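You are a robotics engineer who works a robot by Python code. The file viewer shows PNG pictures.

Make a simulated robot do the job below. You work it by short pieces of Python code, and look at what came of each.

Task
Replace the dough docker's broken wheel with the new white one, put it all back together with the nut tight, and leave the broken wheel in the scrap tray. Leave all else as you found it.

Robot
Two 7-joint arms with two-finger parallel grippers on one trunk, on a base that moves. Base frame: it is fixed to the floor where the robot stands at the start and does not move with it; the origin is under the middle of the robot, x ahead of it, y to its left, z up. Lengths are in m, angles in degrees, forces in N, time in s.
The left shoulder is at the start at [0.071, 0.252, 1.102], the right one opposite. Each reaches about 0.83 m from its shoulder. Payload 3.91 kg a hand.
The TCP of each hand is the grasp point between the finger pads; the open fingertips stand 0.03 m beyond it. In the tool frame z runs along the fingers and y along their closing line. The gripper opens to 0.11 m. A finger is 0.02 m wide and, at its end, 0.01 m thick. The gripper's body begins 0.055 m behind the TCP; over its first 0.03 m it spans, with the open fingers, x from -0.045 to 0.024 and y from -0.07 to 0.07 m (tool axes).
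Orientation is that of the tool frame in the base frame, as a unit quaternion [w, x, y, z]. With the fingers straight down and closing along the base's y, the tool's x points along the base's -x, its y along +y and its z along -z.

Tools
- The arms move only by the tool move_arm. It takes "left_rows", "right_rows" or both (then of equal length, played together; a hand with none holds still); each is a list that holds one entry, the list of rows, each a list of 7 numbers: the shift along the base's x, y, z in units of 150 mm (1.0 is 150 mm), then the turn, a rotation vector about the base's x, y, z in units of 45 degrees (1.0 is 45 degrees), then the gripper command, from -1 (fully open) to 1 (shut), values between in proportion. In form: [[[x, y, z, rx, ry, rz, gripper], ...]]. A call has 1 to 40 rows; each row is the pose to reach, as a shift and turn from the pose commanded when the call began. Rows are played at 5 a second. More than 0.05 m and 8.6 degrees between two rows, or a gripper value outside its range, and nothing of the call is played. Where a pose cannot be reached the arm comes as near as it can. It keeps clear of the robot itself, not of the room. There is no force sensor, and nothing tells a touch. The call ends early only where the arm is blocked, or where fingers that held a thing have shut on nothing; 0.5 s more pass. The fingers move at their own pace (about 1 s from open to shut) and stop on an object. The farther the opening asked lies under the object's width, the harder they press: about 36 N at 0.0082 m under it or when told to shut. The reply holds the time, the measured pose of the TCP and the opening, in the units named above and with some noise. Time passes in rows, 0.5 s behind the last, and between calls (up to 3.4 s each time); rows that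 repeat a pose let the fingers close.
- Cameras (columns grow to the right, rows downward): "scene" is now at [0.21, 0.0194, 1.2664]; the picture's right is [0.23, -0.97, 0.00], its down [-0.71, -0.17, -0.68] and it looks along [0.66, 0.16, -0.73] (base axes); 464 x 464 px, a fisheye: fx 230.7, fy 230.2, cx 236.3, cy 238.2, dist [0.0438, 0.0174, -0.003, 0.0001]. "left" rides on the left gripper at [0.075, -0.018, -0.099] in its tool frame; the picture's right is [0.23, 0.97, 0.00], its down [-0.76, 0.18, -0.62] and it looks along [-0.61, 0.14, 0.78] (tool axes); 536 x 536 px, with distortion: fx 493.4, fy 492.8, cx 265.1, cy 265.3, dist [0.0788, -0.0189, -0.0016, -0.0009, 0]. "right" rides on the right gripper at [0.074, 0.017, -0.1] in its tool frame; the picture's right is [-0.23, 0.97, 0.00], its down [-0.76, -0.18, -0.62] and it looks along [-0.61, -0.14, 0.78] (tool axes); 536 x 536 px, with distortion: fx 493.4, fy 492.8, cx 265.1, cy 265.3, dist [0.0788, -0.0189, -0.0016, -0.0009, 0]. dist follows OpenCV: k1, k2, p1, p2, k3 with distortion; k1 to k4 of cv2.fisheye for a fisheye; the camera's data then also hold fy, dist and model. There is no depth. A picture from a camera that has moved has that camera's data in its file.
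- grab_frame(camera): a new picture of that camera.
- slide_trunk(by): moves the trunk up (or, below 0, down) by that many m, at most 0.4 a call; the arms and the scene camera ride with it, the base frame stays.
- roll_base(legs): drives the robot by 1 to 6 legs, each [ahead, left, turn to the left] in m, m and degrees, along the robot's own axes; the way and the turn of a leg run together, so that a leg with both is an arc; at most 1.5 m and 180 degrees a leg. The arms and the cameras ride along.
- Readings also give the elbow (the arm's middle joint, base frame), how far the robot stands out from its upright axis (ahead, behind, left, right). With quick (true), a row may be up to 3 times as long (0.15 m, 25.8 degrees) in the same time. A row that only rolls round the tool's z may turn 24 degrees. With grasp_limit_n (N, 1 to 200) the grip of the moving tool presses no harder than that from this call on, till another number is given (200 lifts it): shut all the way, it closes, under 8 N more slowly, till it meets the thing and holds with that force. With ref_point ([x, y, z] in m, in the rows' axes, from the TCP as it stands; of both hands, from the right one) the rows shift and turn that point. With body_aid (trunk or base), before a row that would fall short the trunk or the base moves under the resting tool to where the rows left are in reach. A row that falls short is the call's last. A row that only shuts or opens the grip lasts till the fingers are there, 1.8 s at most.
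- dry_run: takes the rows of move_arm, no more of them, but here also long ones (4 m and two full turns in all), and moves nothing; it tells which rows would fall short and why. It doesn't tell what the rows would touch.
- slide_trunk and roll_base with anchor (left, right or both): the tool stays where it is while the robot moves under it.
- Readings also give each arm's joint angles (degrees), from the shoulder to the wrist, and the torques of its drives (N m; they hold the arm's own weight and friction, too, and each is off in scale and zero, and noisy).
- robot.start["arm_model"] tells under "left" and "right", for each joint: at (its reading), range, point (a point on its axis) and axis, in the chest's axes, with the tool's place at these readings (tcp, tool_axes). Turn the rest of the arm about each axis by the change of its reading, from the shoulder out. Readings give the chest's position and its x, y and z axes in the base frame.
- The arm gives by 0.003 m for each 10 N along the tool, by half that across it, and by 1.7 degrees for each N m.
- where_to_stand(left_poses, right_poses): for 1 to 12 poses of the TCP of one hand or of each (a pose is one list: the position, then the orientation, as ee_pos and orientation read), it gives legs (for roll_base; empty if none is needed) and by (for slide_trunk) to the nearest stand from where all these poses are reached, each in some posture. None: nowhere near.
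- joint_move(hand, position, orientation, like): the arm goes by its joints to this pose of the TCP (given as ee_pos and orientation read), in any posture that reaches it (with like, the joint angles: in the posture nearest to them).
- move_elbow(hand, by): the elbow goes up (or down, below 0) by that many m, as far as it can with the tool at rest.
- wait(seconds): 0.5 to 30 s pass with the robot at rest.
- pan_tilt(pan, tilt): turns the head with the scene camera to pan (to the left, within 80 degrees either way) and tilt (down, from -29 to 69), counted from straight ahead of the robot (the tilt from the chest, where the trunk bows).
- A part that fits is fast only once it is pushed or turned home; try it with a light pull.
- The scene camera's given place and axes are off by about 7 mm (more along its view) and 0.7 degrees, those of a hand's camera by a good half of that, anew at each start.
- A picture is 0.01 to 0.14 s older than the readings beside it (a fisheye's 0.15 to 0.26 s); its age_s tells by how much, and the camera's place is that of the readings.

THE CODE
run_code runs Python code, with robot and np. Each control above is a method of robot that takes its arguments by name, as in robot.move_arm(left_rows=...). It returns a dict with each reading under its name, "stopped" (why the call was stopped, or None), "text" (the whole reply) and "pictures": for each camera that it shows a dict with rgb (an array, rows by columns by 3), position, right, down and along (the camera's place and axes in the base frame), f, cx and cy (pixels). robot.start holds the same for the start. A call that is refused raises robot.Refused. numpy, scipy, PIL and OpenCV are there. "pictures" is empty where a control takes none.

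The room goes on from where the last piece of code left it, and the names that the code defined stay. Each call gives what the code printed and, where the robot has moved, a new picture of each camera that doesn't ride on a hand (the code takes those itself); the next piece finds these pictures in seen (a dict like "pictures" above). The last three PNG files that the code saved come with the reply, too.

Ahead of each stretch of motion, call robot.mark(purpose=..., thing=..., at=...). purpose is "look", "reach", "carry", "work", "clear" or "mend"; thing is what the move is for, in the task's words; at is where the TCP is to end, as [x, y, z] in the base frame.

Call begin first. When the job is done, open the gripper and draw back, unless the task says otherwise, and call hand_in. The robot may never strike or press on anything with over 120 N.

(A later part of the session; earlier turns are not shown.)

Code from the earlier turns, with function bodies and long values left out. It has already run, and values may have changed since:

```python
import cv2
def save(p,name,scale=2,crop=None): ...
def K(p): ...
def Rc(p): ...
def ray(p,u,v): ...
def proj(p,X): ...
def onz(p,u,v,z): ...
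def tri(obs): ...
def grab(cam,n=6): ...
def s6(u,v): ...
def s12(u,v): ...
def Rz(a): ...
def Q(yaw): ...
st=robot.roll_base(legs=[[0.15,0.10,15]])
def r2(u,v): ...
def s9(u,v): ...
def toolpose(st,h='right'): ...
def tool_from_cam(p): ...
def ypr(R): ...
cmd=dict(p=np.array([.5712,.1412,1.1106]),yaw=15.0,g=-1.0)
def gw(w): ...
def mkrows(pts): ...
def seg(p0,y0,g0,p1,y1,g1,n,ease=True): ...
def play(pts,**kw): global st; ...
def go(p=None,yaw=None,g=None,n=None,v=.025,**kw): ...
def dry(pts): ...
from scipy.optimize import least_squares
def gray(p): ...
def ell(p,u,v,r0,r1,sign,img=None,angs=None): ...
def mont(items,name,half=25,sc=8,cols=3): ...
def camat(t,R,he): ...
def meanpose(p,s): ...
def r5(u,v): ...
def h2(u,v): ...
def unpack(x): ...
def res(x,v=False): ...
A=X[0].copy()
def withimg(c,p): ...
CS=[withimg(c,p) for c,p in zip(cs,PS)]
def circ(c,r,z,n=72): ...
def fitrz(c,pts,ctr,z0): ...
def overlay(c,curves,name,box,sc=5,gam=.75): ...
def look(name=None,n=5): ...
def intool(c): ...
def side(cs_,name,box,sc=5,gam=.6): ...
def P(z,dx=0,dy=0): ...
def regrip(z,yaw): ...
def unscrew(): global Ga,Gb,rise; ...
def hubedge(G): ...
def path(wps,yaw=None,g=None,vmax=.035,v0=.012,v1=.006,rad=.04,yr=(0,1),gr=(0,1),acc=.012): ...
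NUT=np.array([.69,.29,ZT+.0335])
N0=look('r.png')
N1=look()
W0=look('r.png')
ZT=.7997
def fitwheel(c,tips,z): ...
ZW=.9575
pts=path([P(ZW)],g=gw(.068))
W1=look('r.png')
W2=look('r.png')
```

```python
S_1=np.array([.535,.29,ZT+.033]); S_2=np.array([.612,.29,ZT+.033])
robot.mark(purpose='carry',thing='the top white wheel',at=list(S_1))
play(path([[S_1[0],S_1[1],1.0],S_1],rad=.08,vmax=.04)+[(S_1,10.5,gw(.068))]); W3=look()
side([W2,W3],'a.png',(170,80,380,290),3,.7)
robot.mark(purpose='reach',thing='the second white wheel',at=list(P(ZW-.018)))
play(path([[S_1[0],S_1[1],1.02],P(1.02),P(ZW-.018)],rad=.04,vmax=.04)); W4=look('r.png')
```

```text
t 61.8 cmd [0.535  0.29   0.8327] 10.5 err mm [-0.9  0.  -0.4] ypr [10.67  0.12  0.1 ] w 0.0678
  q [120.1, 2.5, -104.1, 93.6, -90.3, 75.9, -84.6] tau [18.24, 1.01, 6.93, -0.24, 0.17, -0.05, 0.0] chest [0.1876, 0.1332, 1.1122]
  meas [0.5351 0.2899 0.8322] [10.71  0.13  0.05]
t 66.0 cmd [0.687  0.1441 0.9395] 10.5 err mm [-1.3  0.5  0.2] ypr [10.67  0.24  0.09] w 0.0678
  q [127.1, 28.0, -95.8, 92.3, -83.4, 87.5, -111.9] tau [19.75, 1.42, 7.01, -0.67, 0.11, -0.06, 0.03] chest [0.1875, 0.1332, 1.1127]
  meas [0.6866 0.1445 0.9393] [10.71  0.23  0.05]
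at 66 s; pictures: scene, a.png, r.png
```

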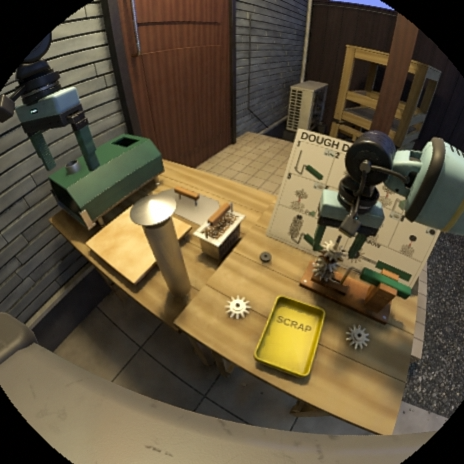

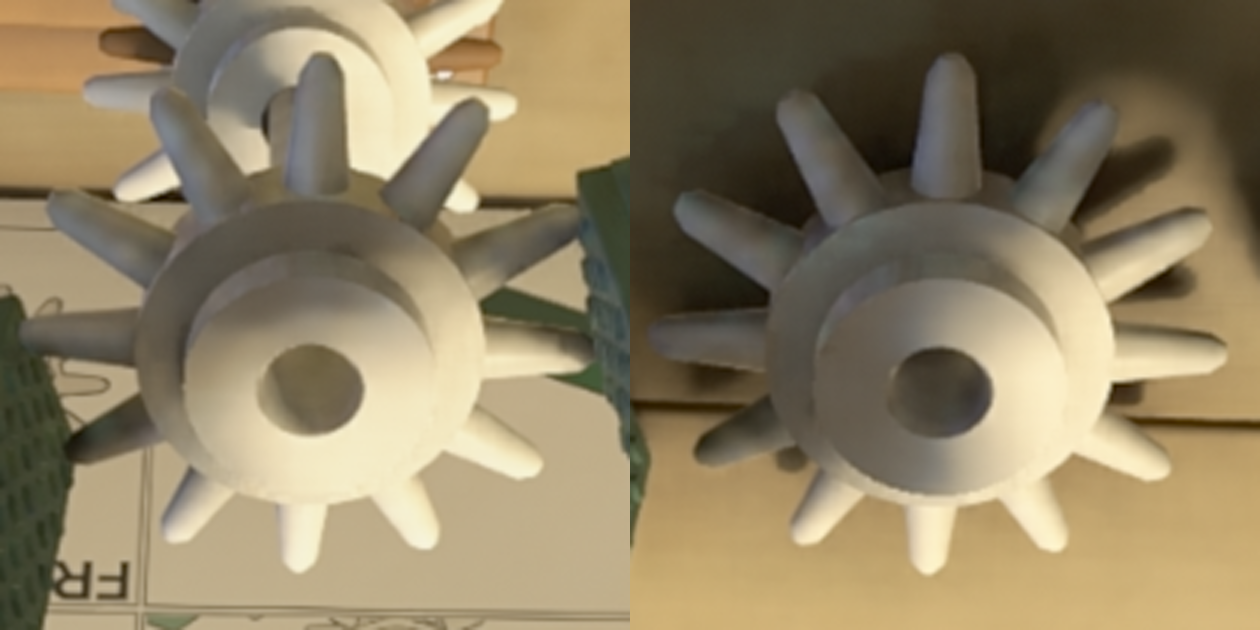

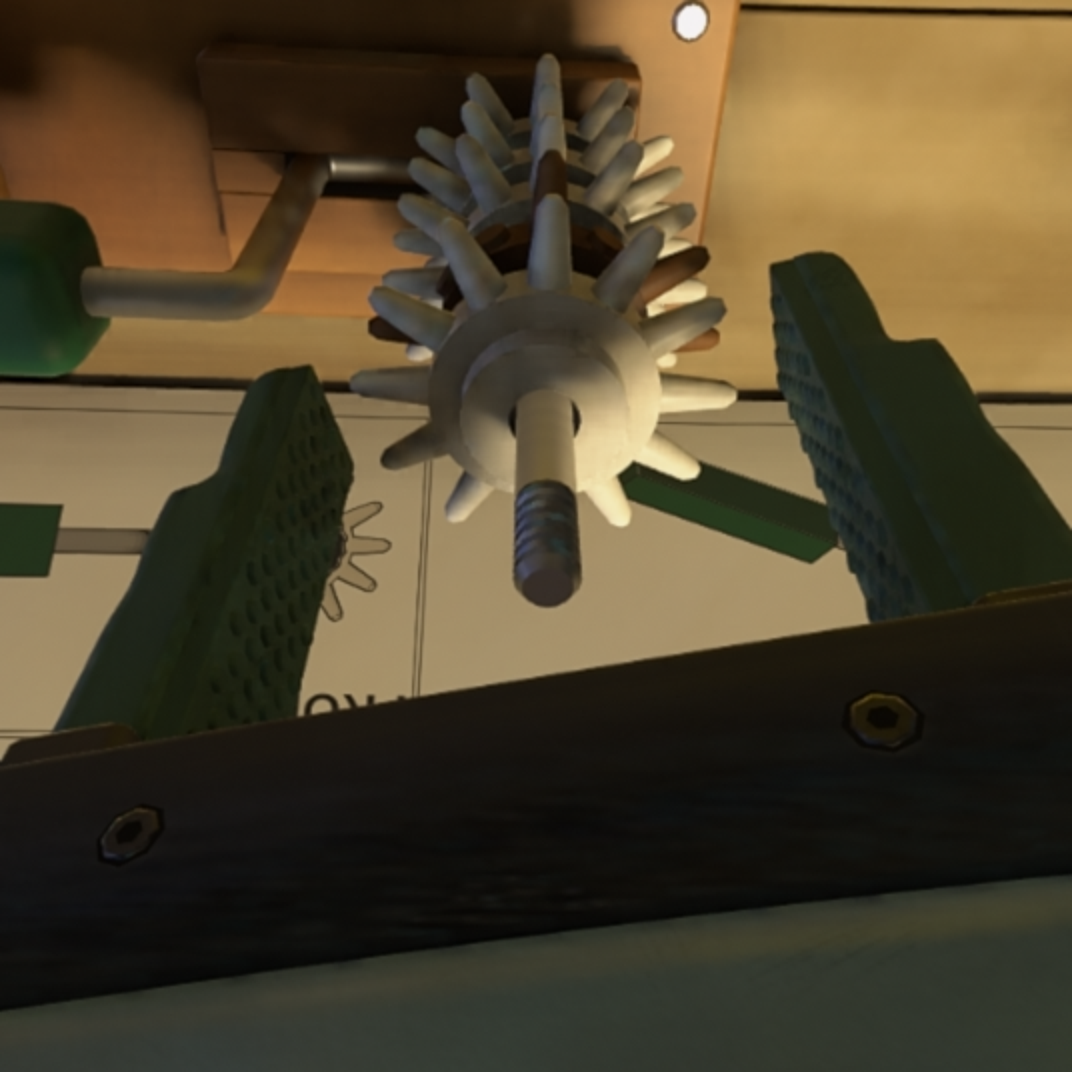

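```python
def chain(*specs):
    keep=dict(cmd); o=[]
    for wps,kw in specs:
        o+=path(wps,**kw); cmd['p'],cmd['yaw'],cmd['g']=o[-1]
    cmd.update(keep); return o
robot.mark(purpose='reach',thing='the second white wheel',at=list(cmd['p']))
play([(cmd['p'],10.5,1.0)])
assert .052<st['right_gripper_width']<.057
robot.mark(purpose='carry',thing='the second white wheel',at=list(S_2))
play(chain(([P(1.005)],dict(vmax=.015,v0=.008,v1=.016)),([[S_2[0],S_2[1],1.015],S_2],dict(rad=.08,vmax=.04,v0=.008)))); W5=look()
assert .052<st['right_gripper_width']<.057
play([(S_2,10.5,gw(.068))]); W6=look()
side([W5,W6],'a.png',(170,80,380,290),3,.7)
robot.mark(purpose='reach',thing='the broken wheel',at=list(P(.995)))
play(path([[S_2[0],S_2[1],1.02],P(1.02),P(.995)],rad=.04,vmax=.04)); B0=look('r.png')
save(B0,'b.png',6,(180,20,360,200))
```

```text
t 67.2 cmd [0.687  0.1441 0.9395] 10.5 err mm [-1.4  0.5  0.2] ypr [10.67  0.24  0.09] w 0.0547
  q [127.0, 28.1, -95.8, 92.3, -83.4, 87.5, -111.9] tau [19.75, 1.05, 7.07, -0.91, 0.15, -0.03, 0.0] chest [0.1875, 0.1332, 1.1127]
t 72.0 cmd [0.612  0.29   0.8327] 10.5 err mm [-0.3 -0.2  0.3] ypr [10.78  0.23 -0.02] w 0.0546
  q [117.9, 3.8, -101.7, 80.3, -89.5, 78.1, -99.1] tau [19.56, 0.51, 6.51, -0.35, 0.11, -0.13, 0.06] chest [0.1876, 0.1332, 1.1121]
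  meas [0.6121 0.2904 0.8322] [10.79  0.22 -0.05]
t 72.5 cmd [0.612  0.29   0.8327] 10.5 err mm [-0.4 -0.2  0.2] ypr [10.78  0.23 -0.02] w 0.0678
  q [117.9, 3.8, -101.7, 80.3, -89.5, 78.1, -99.1] tau [19.95, 1.06, 6.81, -0.34, 0.18, -0.03, 0.02] chest [0.1876, 0.1332, 1.112]
  meas [0.612  0.2904 0.8321] [10.79  0.22 -0.05]
t 76.3 cmd [0.687  0.1441 0.995 ] 10.5 err mm [ 0.6 -1.  -0.7] ypr [10.78  0.23 -0.02] w 0.0678
  q [131.1, 27.6, -92.1, 90.6, -79.6, 93.2, -112.6] tau [19.59, 1.43, 6.86, -1.09, 0.1, -0.06, 0.04] chest [0.1875, 0.1332, 1.1125]
  meas [0.6879 0.1437 0.9946] [10.78  0.22 -0.08]
at 76 s; pictures: scene, a.png, r.png, b.png
```

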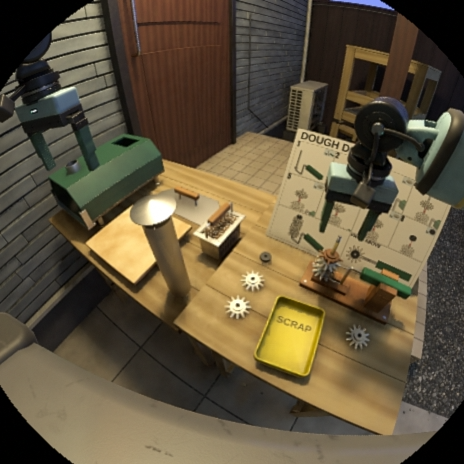

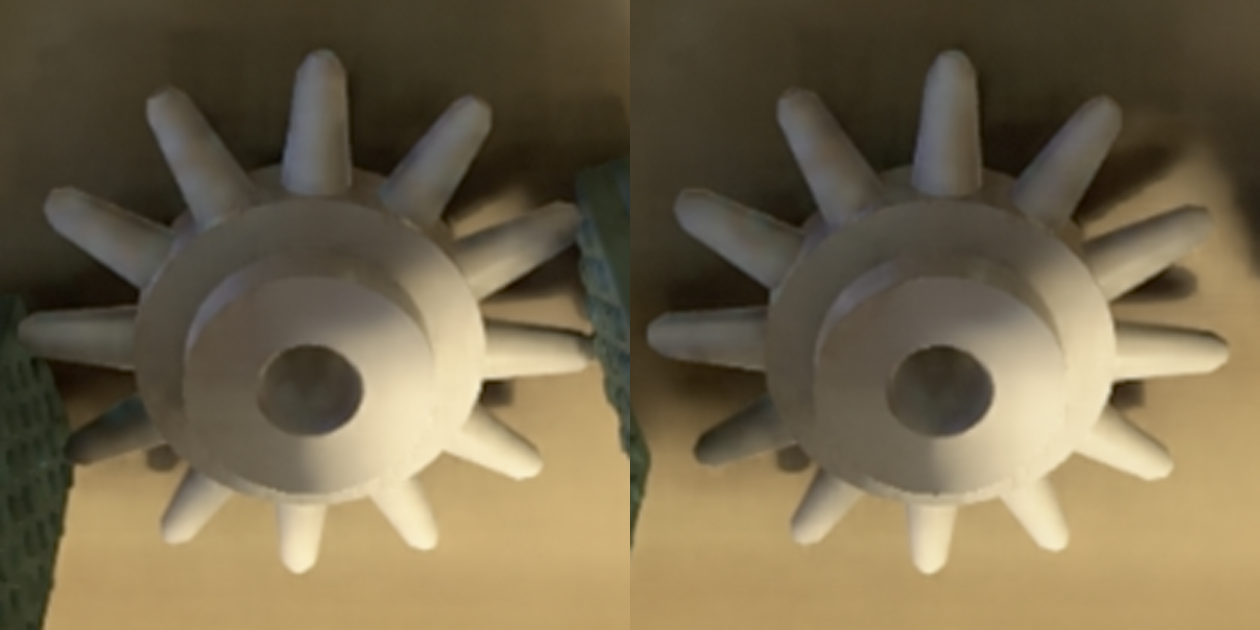

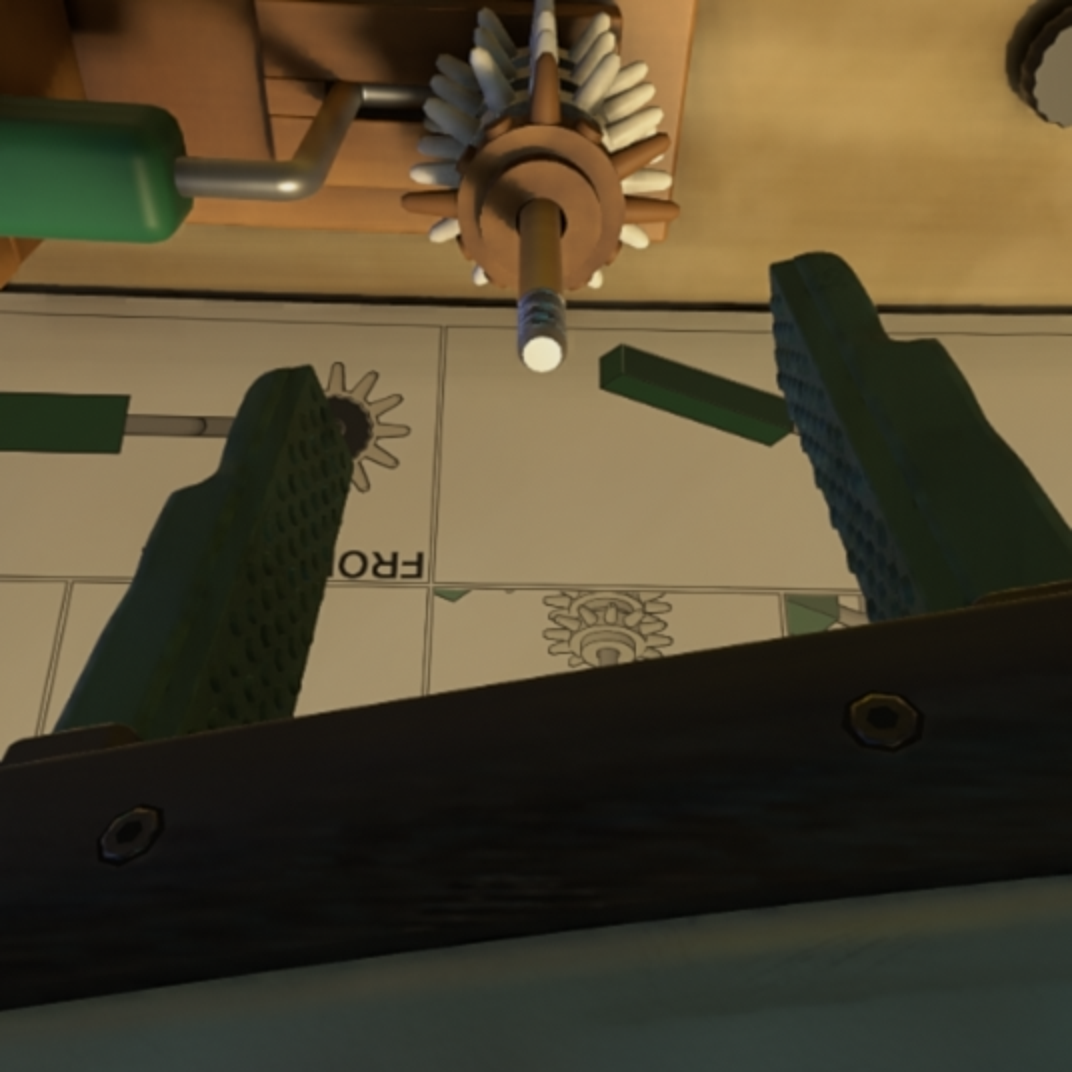

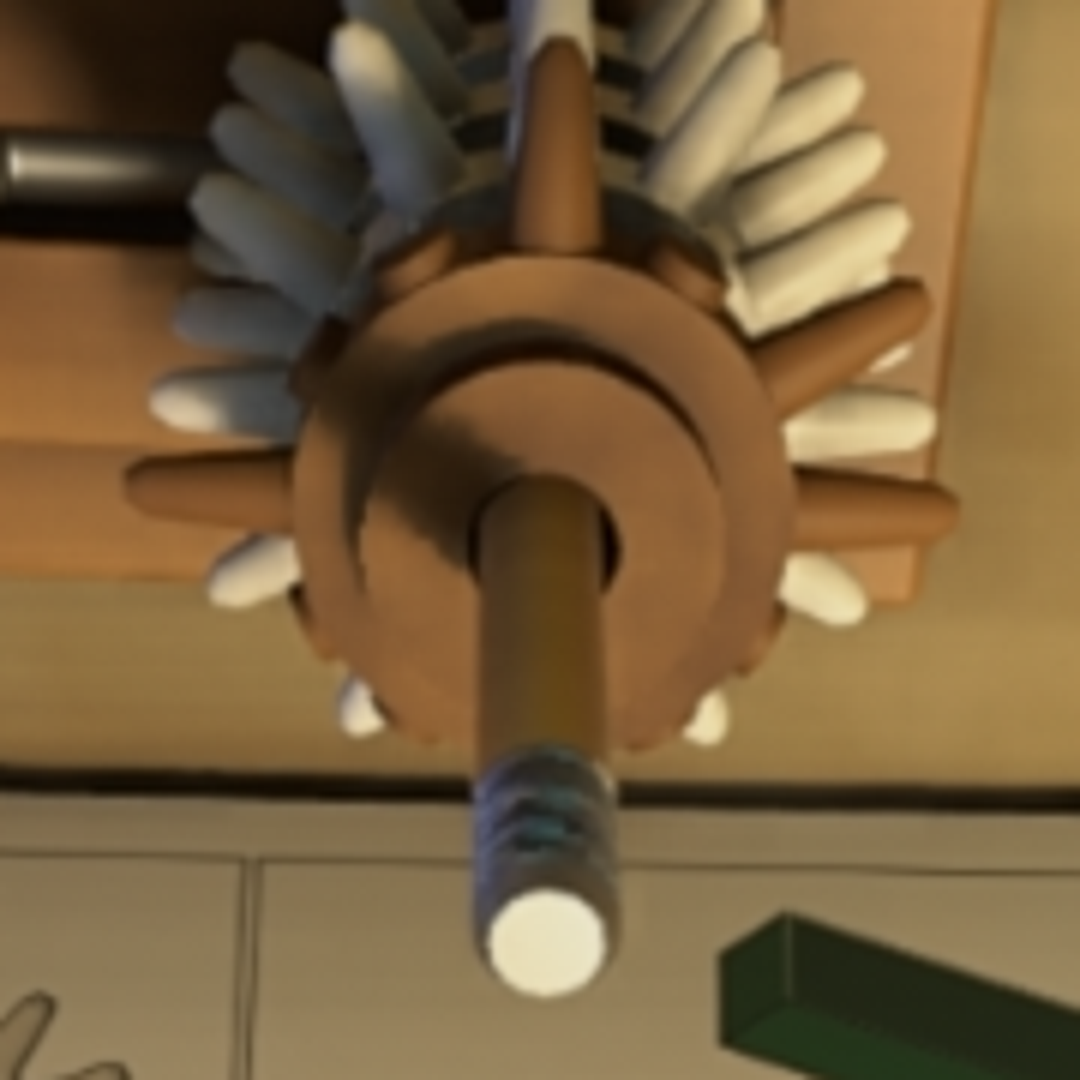

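```python
print('wire bend',tri([(W0,*h2(305,168)),(W4,*h2(248,293)),(CS[3],*h2(735,153)),(CS[2],*h2(617,283))]))
print(fitwheel(B0,[h2(*x) for x in [(402,202),(546,52),(668,139),(680,211)]],.8975))
robot.mark(purpose='reach',thing='the broken wheel',at=list(P(ZW-.036)))
play(path([P(ZW-.036)],yaw=-49.5,g=gw(.05),yr=(0,.75))); B1=look('r.png')
```

```text
wire bend (array([0.6824, 0.094 , 0.8859]), [array([ 1.6, -0.3]), array([-0.8,  0.9]), array([ 0.7, -0.3]), array([-0.5, -0.1])])
(array([0.6867, 0.1432]), np.float64(0.02838513220390505), np.float64(-4.27039151062347), array([-94.2, 176. , 115.5,  85.7]))
t 78.7 cmd [0.687  0.1441 0.9215] -49.5 err mm [-1.  -0.  -0.4] ypr [-49.54   0.1    0.05] w 0.0498
  q [128.0, 27.8, -99.6, 92.6, -82.8, 84.0, -51.4] tau [19.58, 1.2, 6.97, -0.76, 0.12, -0.1, -0.02] chest [0.188, 0.1331, 1.1111]
  meas [0.6867 0.1444 0.9215] [-49.58   0.16   0.05]
at 79 s; pictures: scene, r.png
```

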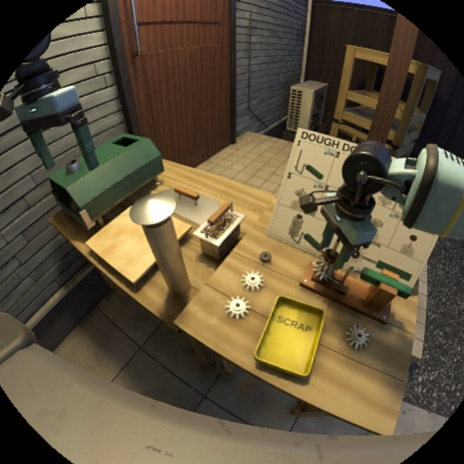

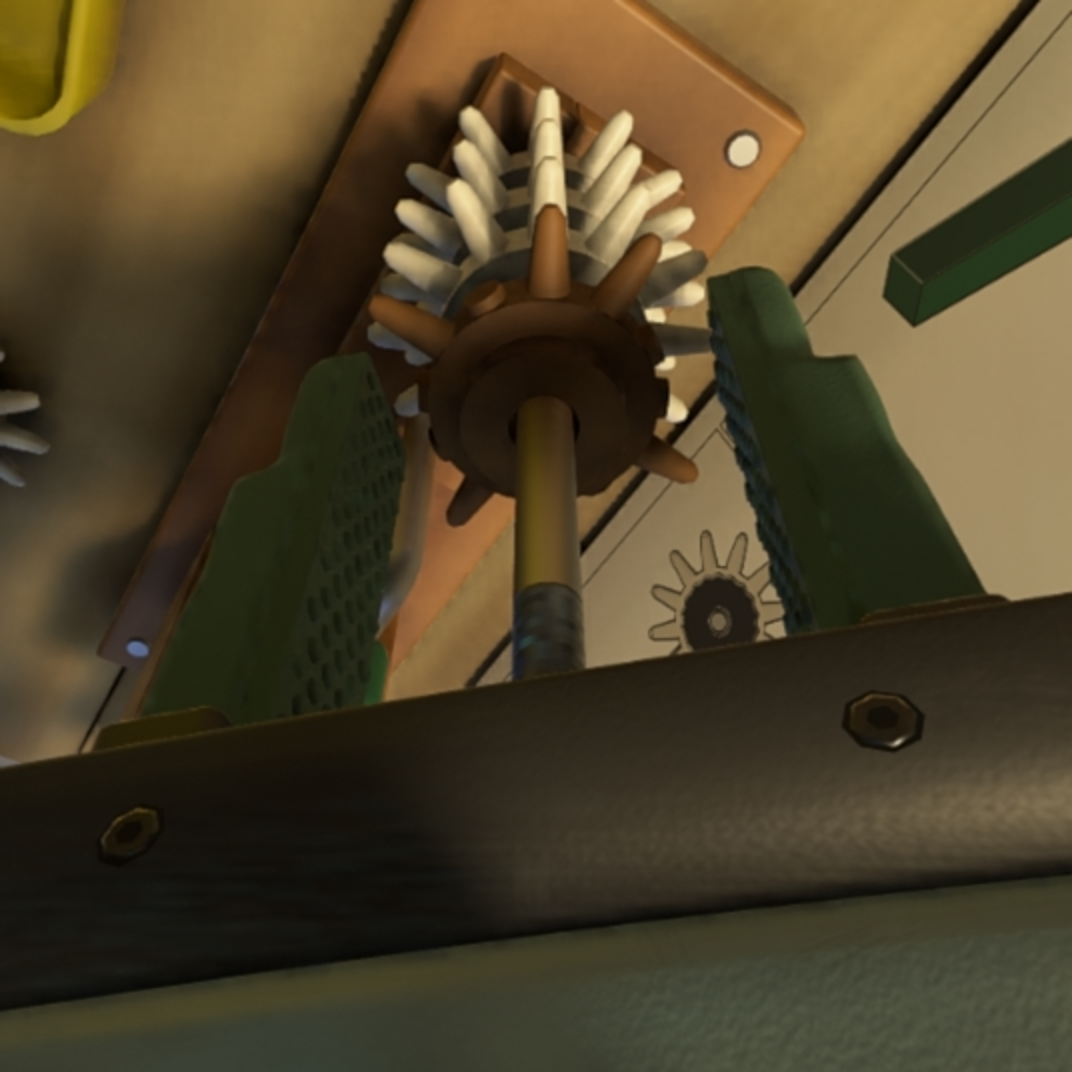

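```python
print(fitwheel(CS[2],[(100+u/11-.5,100+v/11-.5) for u,v in [(328,95),(537,95),(745,203),(877,380),(899,578),(820,737),(662,830),(465,834),(268,743),(129,582),(85,382),(155,202)]],.8087))
play([(cmd['p'],-49.5,1.0)]); B2=look()
assert .03<st['right_gripper_width']<.042
TR=np.array([.524,.163,.836])
robot.mark(purpose='carry',thing='the broken wheel',at=list(TR))
play(chain(([P(1.005)],dict(vmax=.016,v0=.008,v1=.016)),([[TR[0],TR[1],1.015],TR],dict(rad=.08,vmax=.04,v0=.008,yaw=-35)))); B3=look('r.png')
```

```text
(array([0.5763, 0.0233]), np.float64(0.02894722898049127), np.float64(2.432620689602499), array([ 121.2,   92.6,   62.3,   32.5,    2.3,  -27.2,  -57.4,  -87. ,
       -117.5, -147.1, -177.6,  152. ]))
t 80.0 cmd [0.687  0.1441 0.9215] -49.5 err mm [-1.1 -0.  -0.4] ypr [-49.54   0.1    0.05] w 0.0364
  q [128.0, 27.8, -99.6, 92.7, -82.8, 84.0, -51.4] tau [19.78, 0.84, 7.13, -1.02, 0.14, -0.06, 0.01] chest [0.188, 0.1331, 1.1111]
  meas [0.6866 0.1444 0.9215] [-49.57   0.16   0.05]
t 84.9 cmd [0.524 0.163 0.836] -35.0 err mm [-0.4 -1.2  0.4] ypr [-35.17   0.32  -0.26] w 0.0364
  q [122.4, 23.1, -106.9, 118.9, -95.2, 75.0, -33.8] tau [15.89, 0.49, 6.31, -0.08, 0.09, -0.07, 0.07] chest [0.188, 0.1327, 1.1121]
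  meas [0.524  0.1626 0.8367] [-35.15   0.32  -0.22]
at 85 s; pictures: scene, r.png
```

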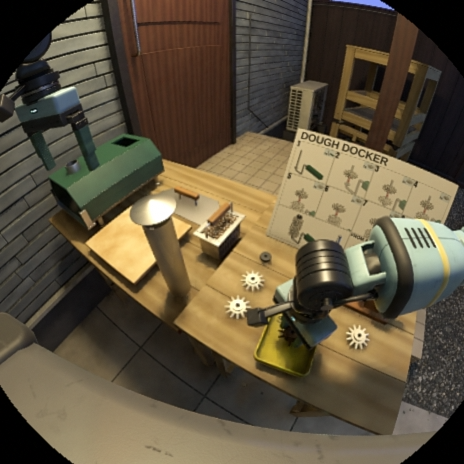

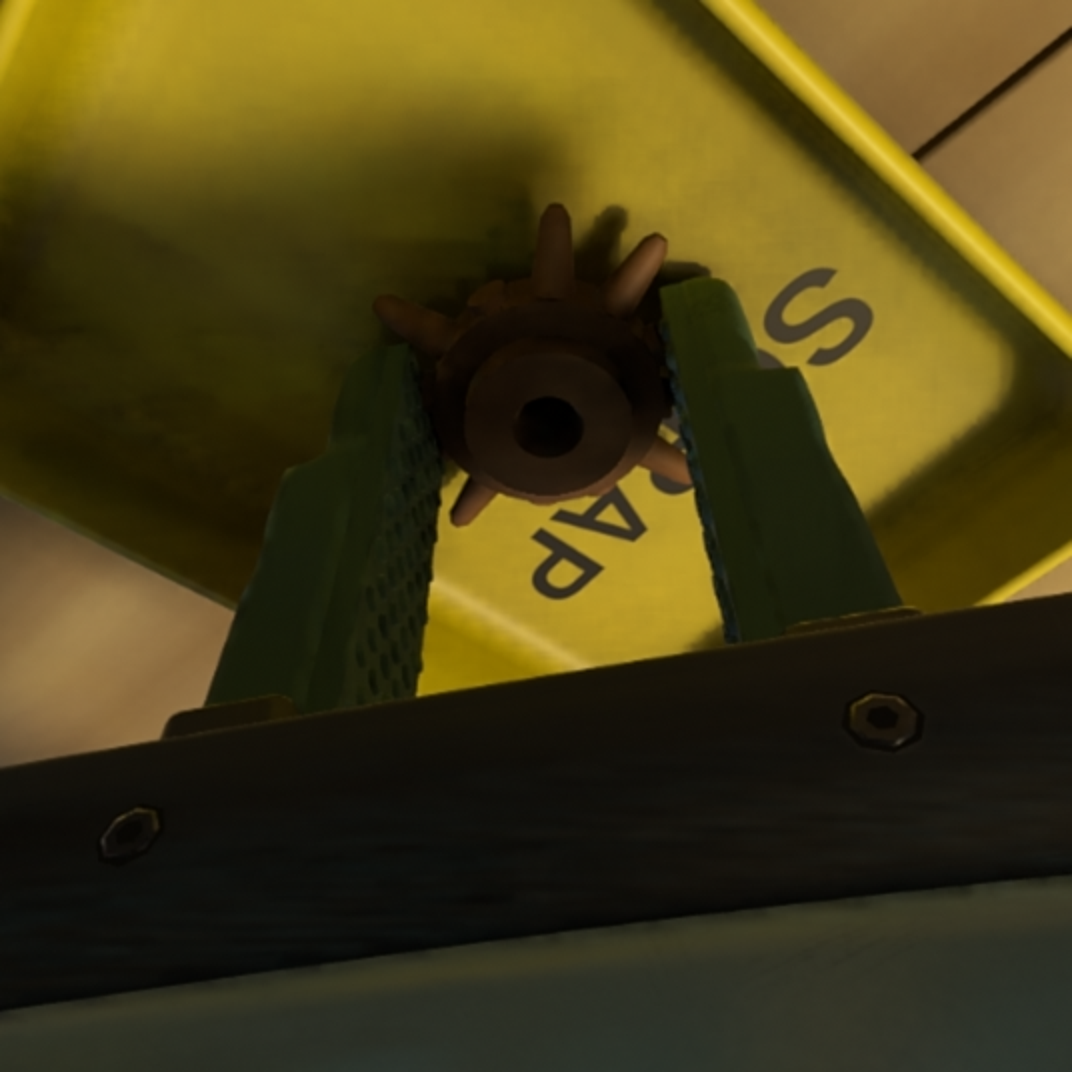

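```python
robot.mark(purpose='clear',thing='the broken wheel',at=list(TR))
play([(TR,-35,gw(.05))])
robot.mark(purpose='reach',thing='the new white wheel',at=[.5763,.0233,.865])
play(path([[TR[0],TR[1],.915],[.5763,.0233,.915],[.5763,.0233,.865]],yaw=-12.6,g=gw(.07),yr=(.15,.9),gr=(.2,.8),rad=.035)); Nw0=look('r.png')
```

```text
t 85.5 cmd [0.524 0.163 0.836] -35 err mm [-0.4 -1.1  0.3] ypr [-35.17   0.32  -0.26] w 0.0505
  q [122.4, 23.1, -106.9, 118.9, -95.2, 75.1, -33.7] tau [16.41, 1.55, 6.45, 0.32, 0.16, -0.06, 0.0] chest [0.1881, 0.1327, 1.1121]
t 88.7 cmd [0.5763 0.0233 0.865 ] -12.6 err mm [ 0.1 -0.8 -0.3] ypr [-12.74   0.33   0.15] w 0.0701
  q [125.0, 51.2, -106.3, 127.7, -94.3, 78.3, -75.8] tau [14.7, 0.04, 6.27, -0.06, 0.21, -0.02, 0.04] chest [0.1878, 0.1323, 1.1152]
  meas [0.5766 0.0231 0.8644] [-12.79   0.33   0.12]
at 89 s; pictures: scene, r.png
```

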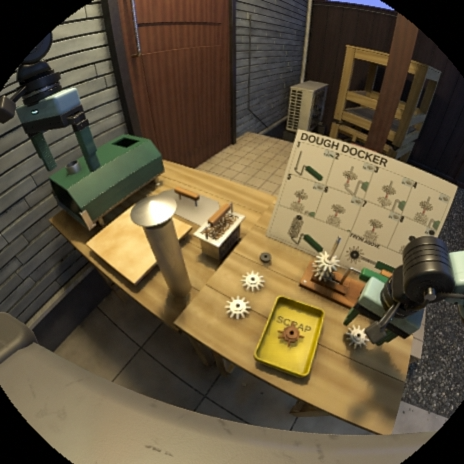

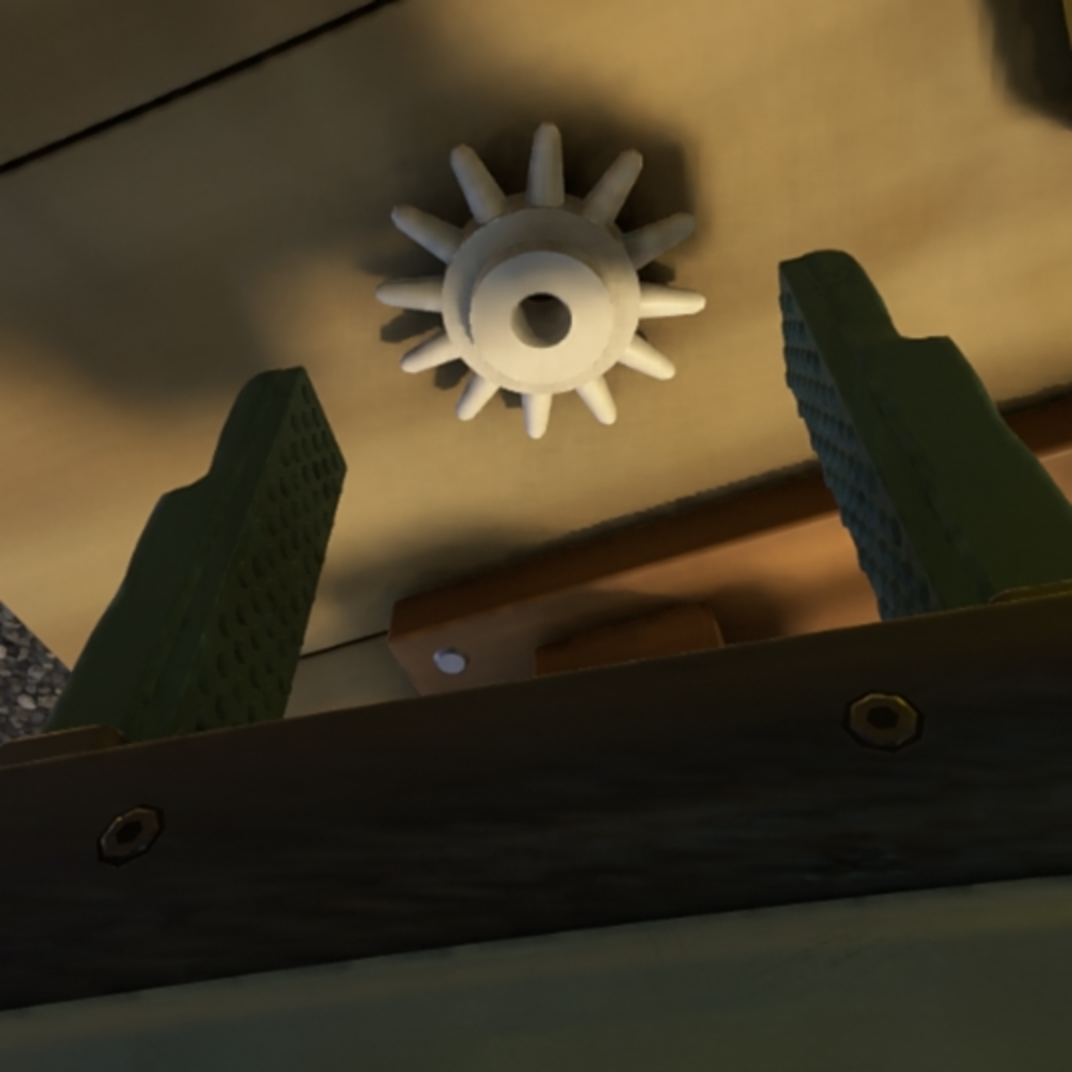

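```python
fw=fitwheel(Nw0,[h2(*x) for x in [(376,292),(393,211),(457,146),(548,123),(637,152),(693,219),(706,301),(674,374),(612,423),(535,438),(460,417),(402,368)]],.8087); print(fw)
tgt=np.r_[fw[0],ZT+.033]; assert np.linalg.norm(tgt[:2]-cmd['p'][:2])<.003
robot.mark(purpose='reach',thing='the new white wheel',at=list(tgt))
play(path([tgt],g=gw(.066))+[(tgt,-12.6,1.0)]); Nw1=look('r.png')
side([W2,Nw1],'a.png',(170,80,380,290),4,.7)
```

```text
(array([0.5758, 0.0228]), np.float64(0.02852844089051594), np.float64(2.2761430529276656), array([-118.1, -147.8, -178.2,  152.3,  122.5,   92.9,   62.8,   32.7,
          2.3,  -28. ,  -58.4,  -87.7]))
t 90.9 cmd [0.5758 0.0228 0.8327] -12.6 err mm [ 0.6  0.  -0.5] ypr [-12.29   0.23   0.02] w 0.0548
  q [121.1, 50.7, -108.0, 126.5, -99.1, 75.9, -75.9] tau [14.42, 0.91, 6.04, 0.72, 0.14, -0.05, 0.01] chest [0.1878, 0.1323, 1.1152]
  meas [0.5769 0.0228 0.8324] [-12.29   0.22   0.12]
at 91 s; pictures: scene, r.png, a.png
```

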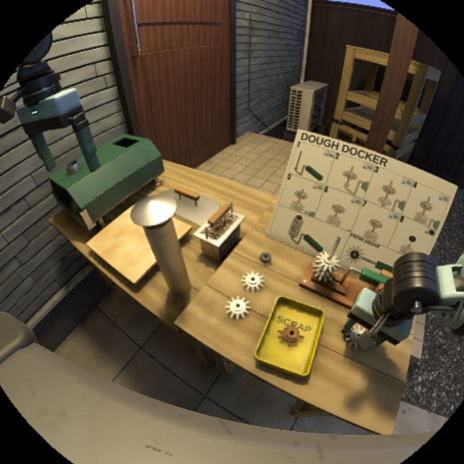

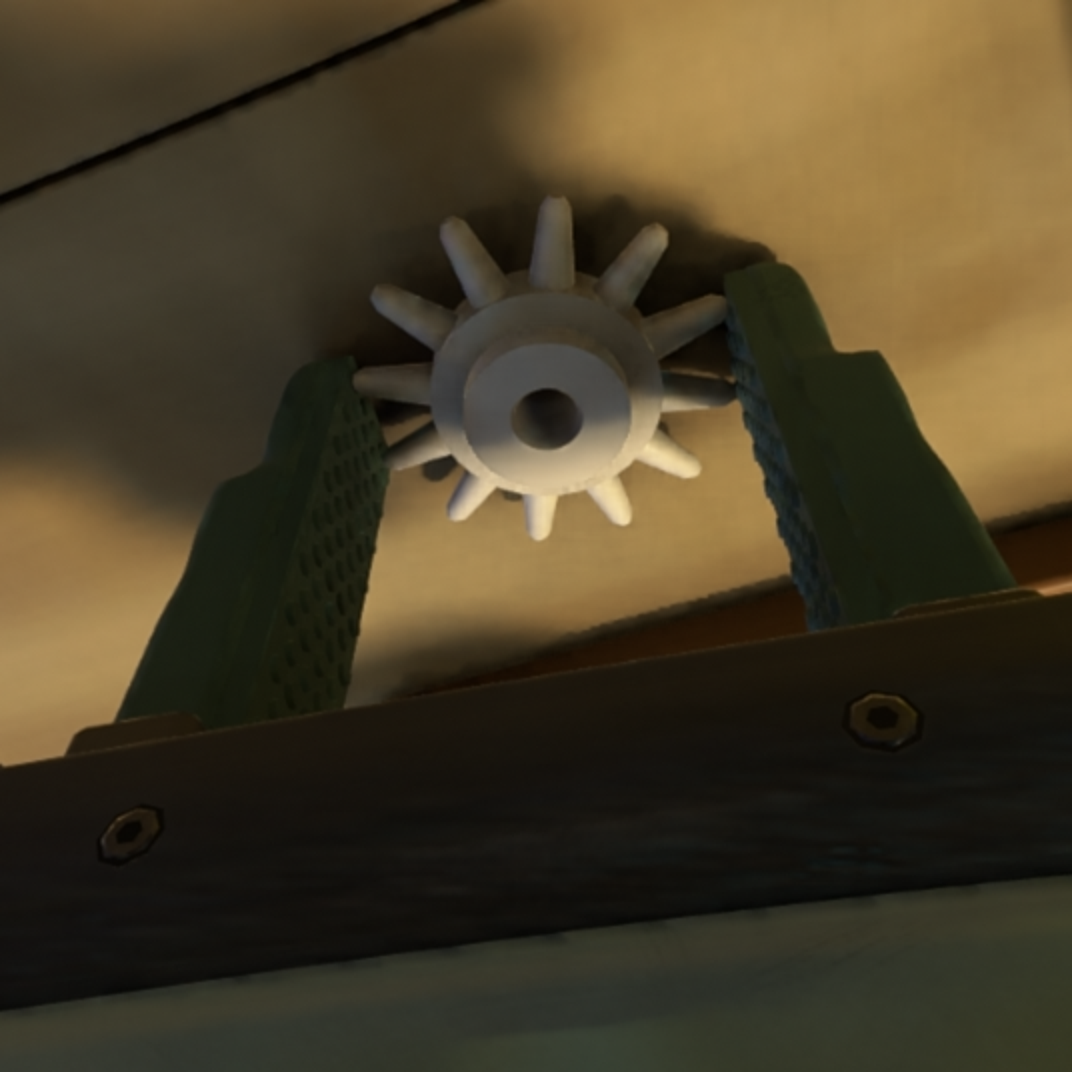

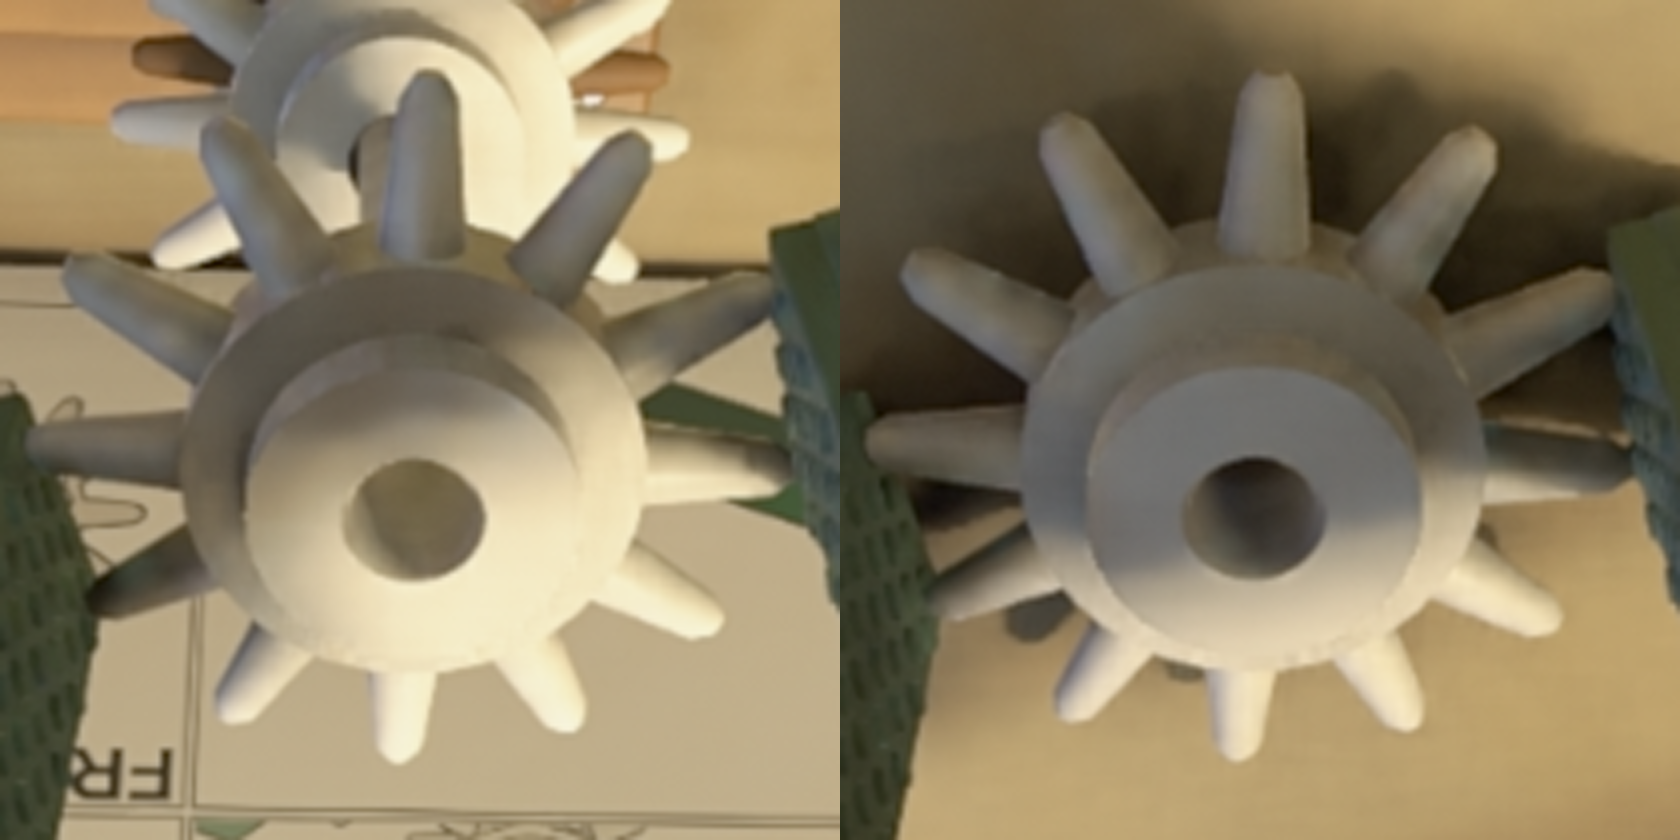

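```python
robot.mark(purpose='carry',thing='the new white wheel',at=list(P(1.003)))
play(path([[.578,.03,1.02],P(1.022),P(1.003)],yaw=10.5,rad=.07,vmax=.04,yr=(.25,.9))); Nw2=look('r.png')
def shift(c0,c1,box):
    a=gray(c0).astype(np.float32); b=gray(c1).astype(np.float32)
    T=a[box[1]:box[3],box[0]:box[2]]; M=np.array([[1,0,box[0]],[0,1,box[1]]],np.float32)
    try: cc,M=cv2.findTransformECC(T,b,M,cv2.MOTION_TRANSLATION,(3,100,1e-5),None,3)
    except Exception as ex: return None
    return np.round(M[:,2]-box[:2],2),round(cc,3)
def cmpW(c):
    print('wire',shift(W2,c,(80,60,175,105)),'nut',shift(W2,c,(490,5,530,65)),'board',shift(W2,c,(10,180,100,230)),'board2',shift(W2,c,(265,280,340,325)))
    print('hole',ell(W2,273,209,12,21,1)[0],ell(c,273,209,12,21,1)[0])
cmpW(Nw2)
```

```text
t 94.4 cmd [0.687  0.1441 1.003 ] 10.5 err mm [-0.5  0.8 -0.4] ypr [10.44  0.11 -0.01] w 0.0548
  q [134.8, 27.2, -95.6, 90.1, -76.5, 91.5, -113.0] tau [19.99, 1.46, 6.95, -1.43, 0.08, -0.07, 0.04] chest [0.1888, 0.1343, 1.1104]
  meas [0.6875 0.1449 1.003 ] [10.49  0.11 -0.09]
wire (array([-1.63,  0.26]), 0.998) nut (array([-0.47, -0.94]), 0.999) board (array([-0.9 ,  0.37]), 0.999) board2 (array([-0.71,  0.23]), 0.99)
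hole ((273.0953369140625, 209.77084350585938), (30.30852508544922, 35.460472106933594), 84.68009948730469) ((273.26507568359375, 209.29063415527344), (30.59284782409668, 35.130157470703125), 82.027099609375)
at 94 s; pictures: scene, r.png
```

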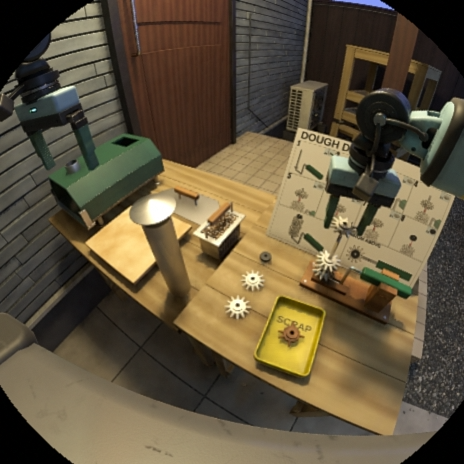

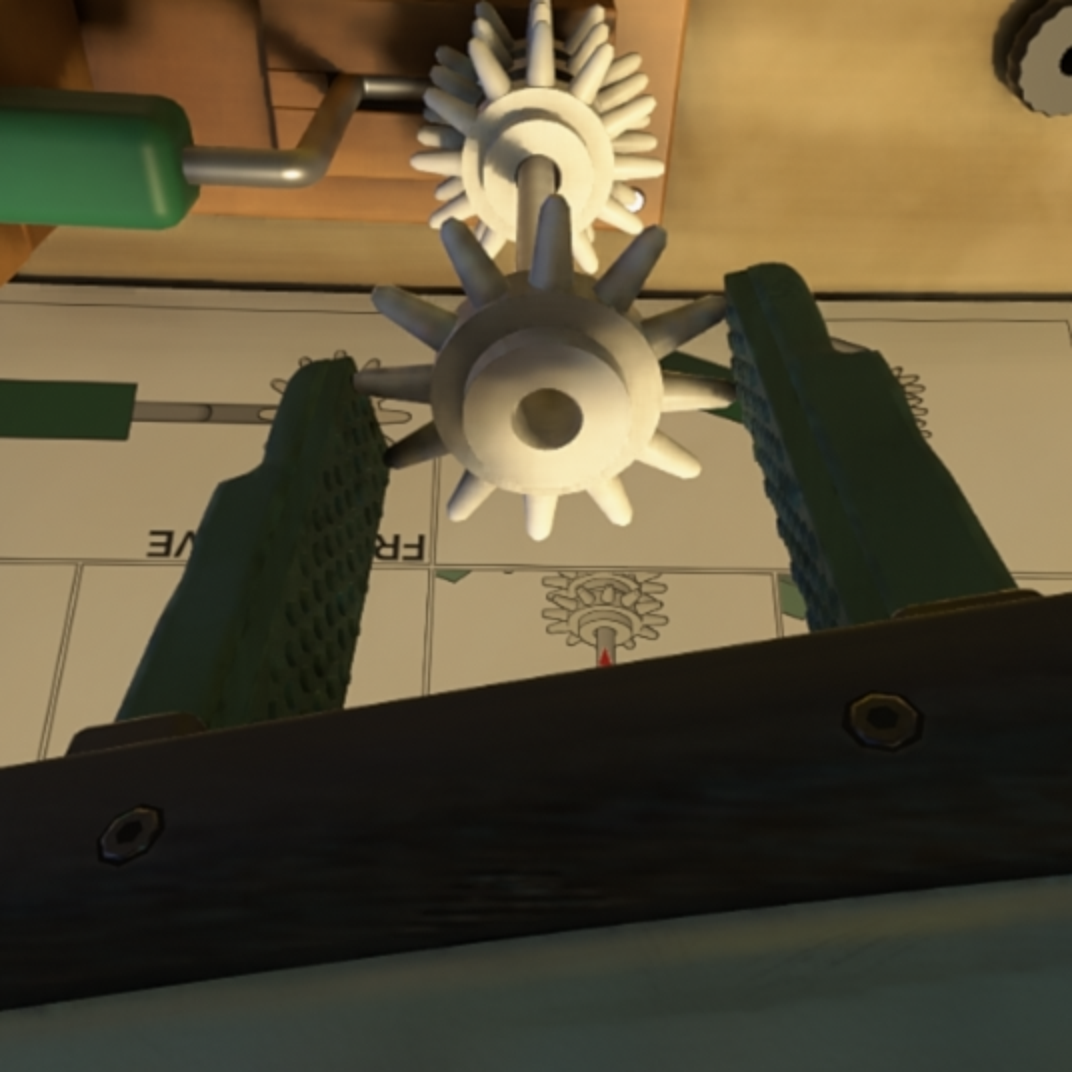

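```python
robot.mark(purpose='carry',thing='the new white wheel',at=list(P(ZW-.036)))
dx,dy=-.0003,-.0006
play([(P(z,dx,dy),10.5,1) for z in (.998,.994,.991,.987)]); Nw3=look('r.png')
sh=shift(Nw2,Nw3,(180,95,370,275)); print(sh, ell(Nw3,273,209,12,21,1)[0])
```

```text
t 95.5 cmd [0.6867 0.1435 0.987 ] 10.5 err mm [-1.2 -0.5 -2.1] ypr [10.55  0.11 -0.01] w 0.0548
  q [133.4, 27.6, -96.2, 91.1, -77.8, 90.1, -112.6] tau [19.57, 1.45, 6.94, -1.32, 0.11, -0.08, 0.03] chest [0.1888, 0.1343, 1.1104]
  meas [0.687  0.1436 0.9857] [10.58  0.1  -0.06]
(array([-0.  ,  0.62]), 0.902) ((273.3924255371094, 209.50814819335938), (30.13950538635254, 35.15611267089844), 79.54739379882812)
at 96 s; pictures: scene, r.png
```

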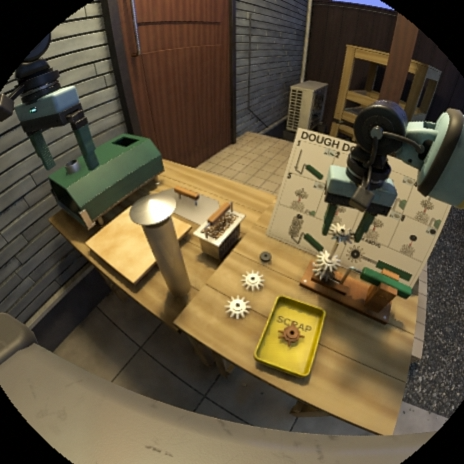

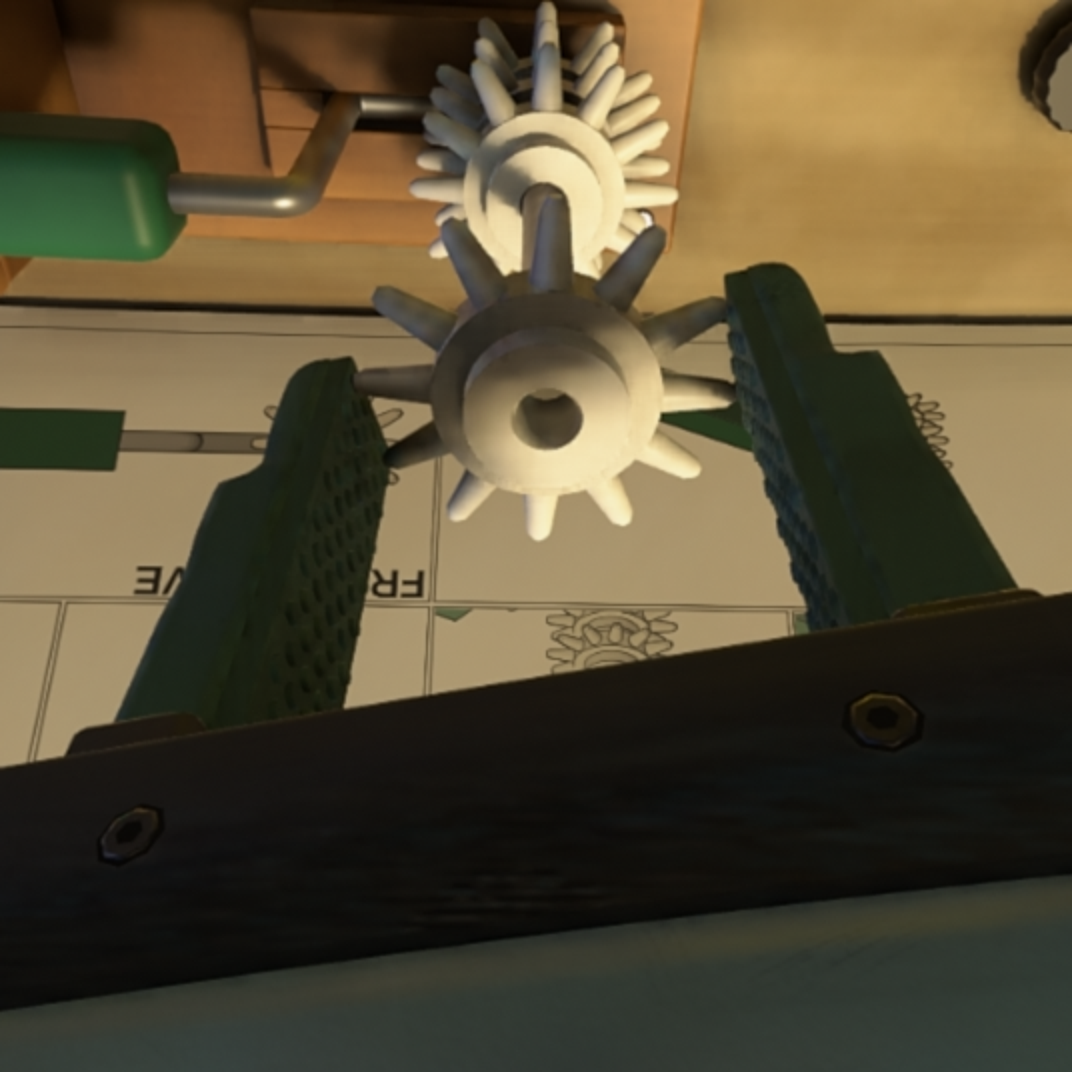

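```python
pts=path([P(ZW-.036,dx,-.0003)],vmax=.015,v0=.008,v1=.004); play(pts+[(pts[-1][0],10.5,gw(.065))]); Nw4=look('r.png')
print(fitwheel(Nw4,[h2(*x) for x in [(354,382),(373,292),(447,219),(662,228),(700,470),(628,524),(451,519)]],.8975))
```

```text
t 97.4 cmd [0.6867 0.1438 0.9215] 10.5 err mm [-0.3 -0.4  0.2] ypr [10.55  0.11 -0.01] w 0.0645
  q [128.0, 27.9, -99.8, 92.8, -82.9, 83.8, -111.6] tau [19.67, 1.55, 7.15, -0.82, 0.12, -0.07, 0.03] chest [0.1873, 0.1344, 1.1115]
  meas [0.6867 0.144  0.9217] [10.54  0.14 -0.03]
(array([0.6861, 0.1438]), np.float64(0.028628531605798126), np.float64(-4.655092575805017), array([ -95.1, -125.1, -155.1,  145.5,   56.5,   25.8,  -35.1]))
at 97 s; pictures: scene, r.png
```

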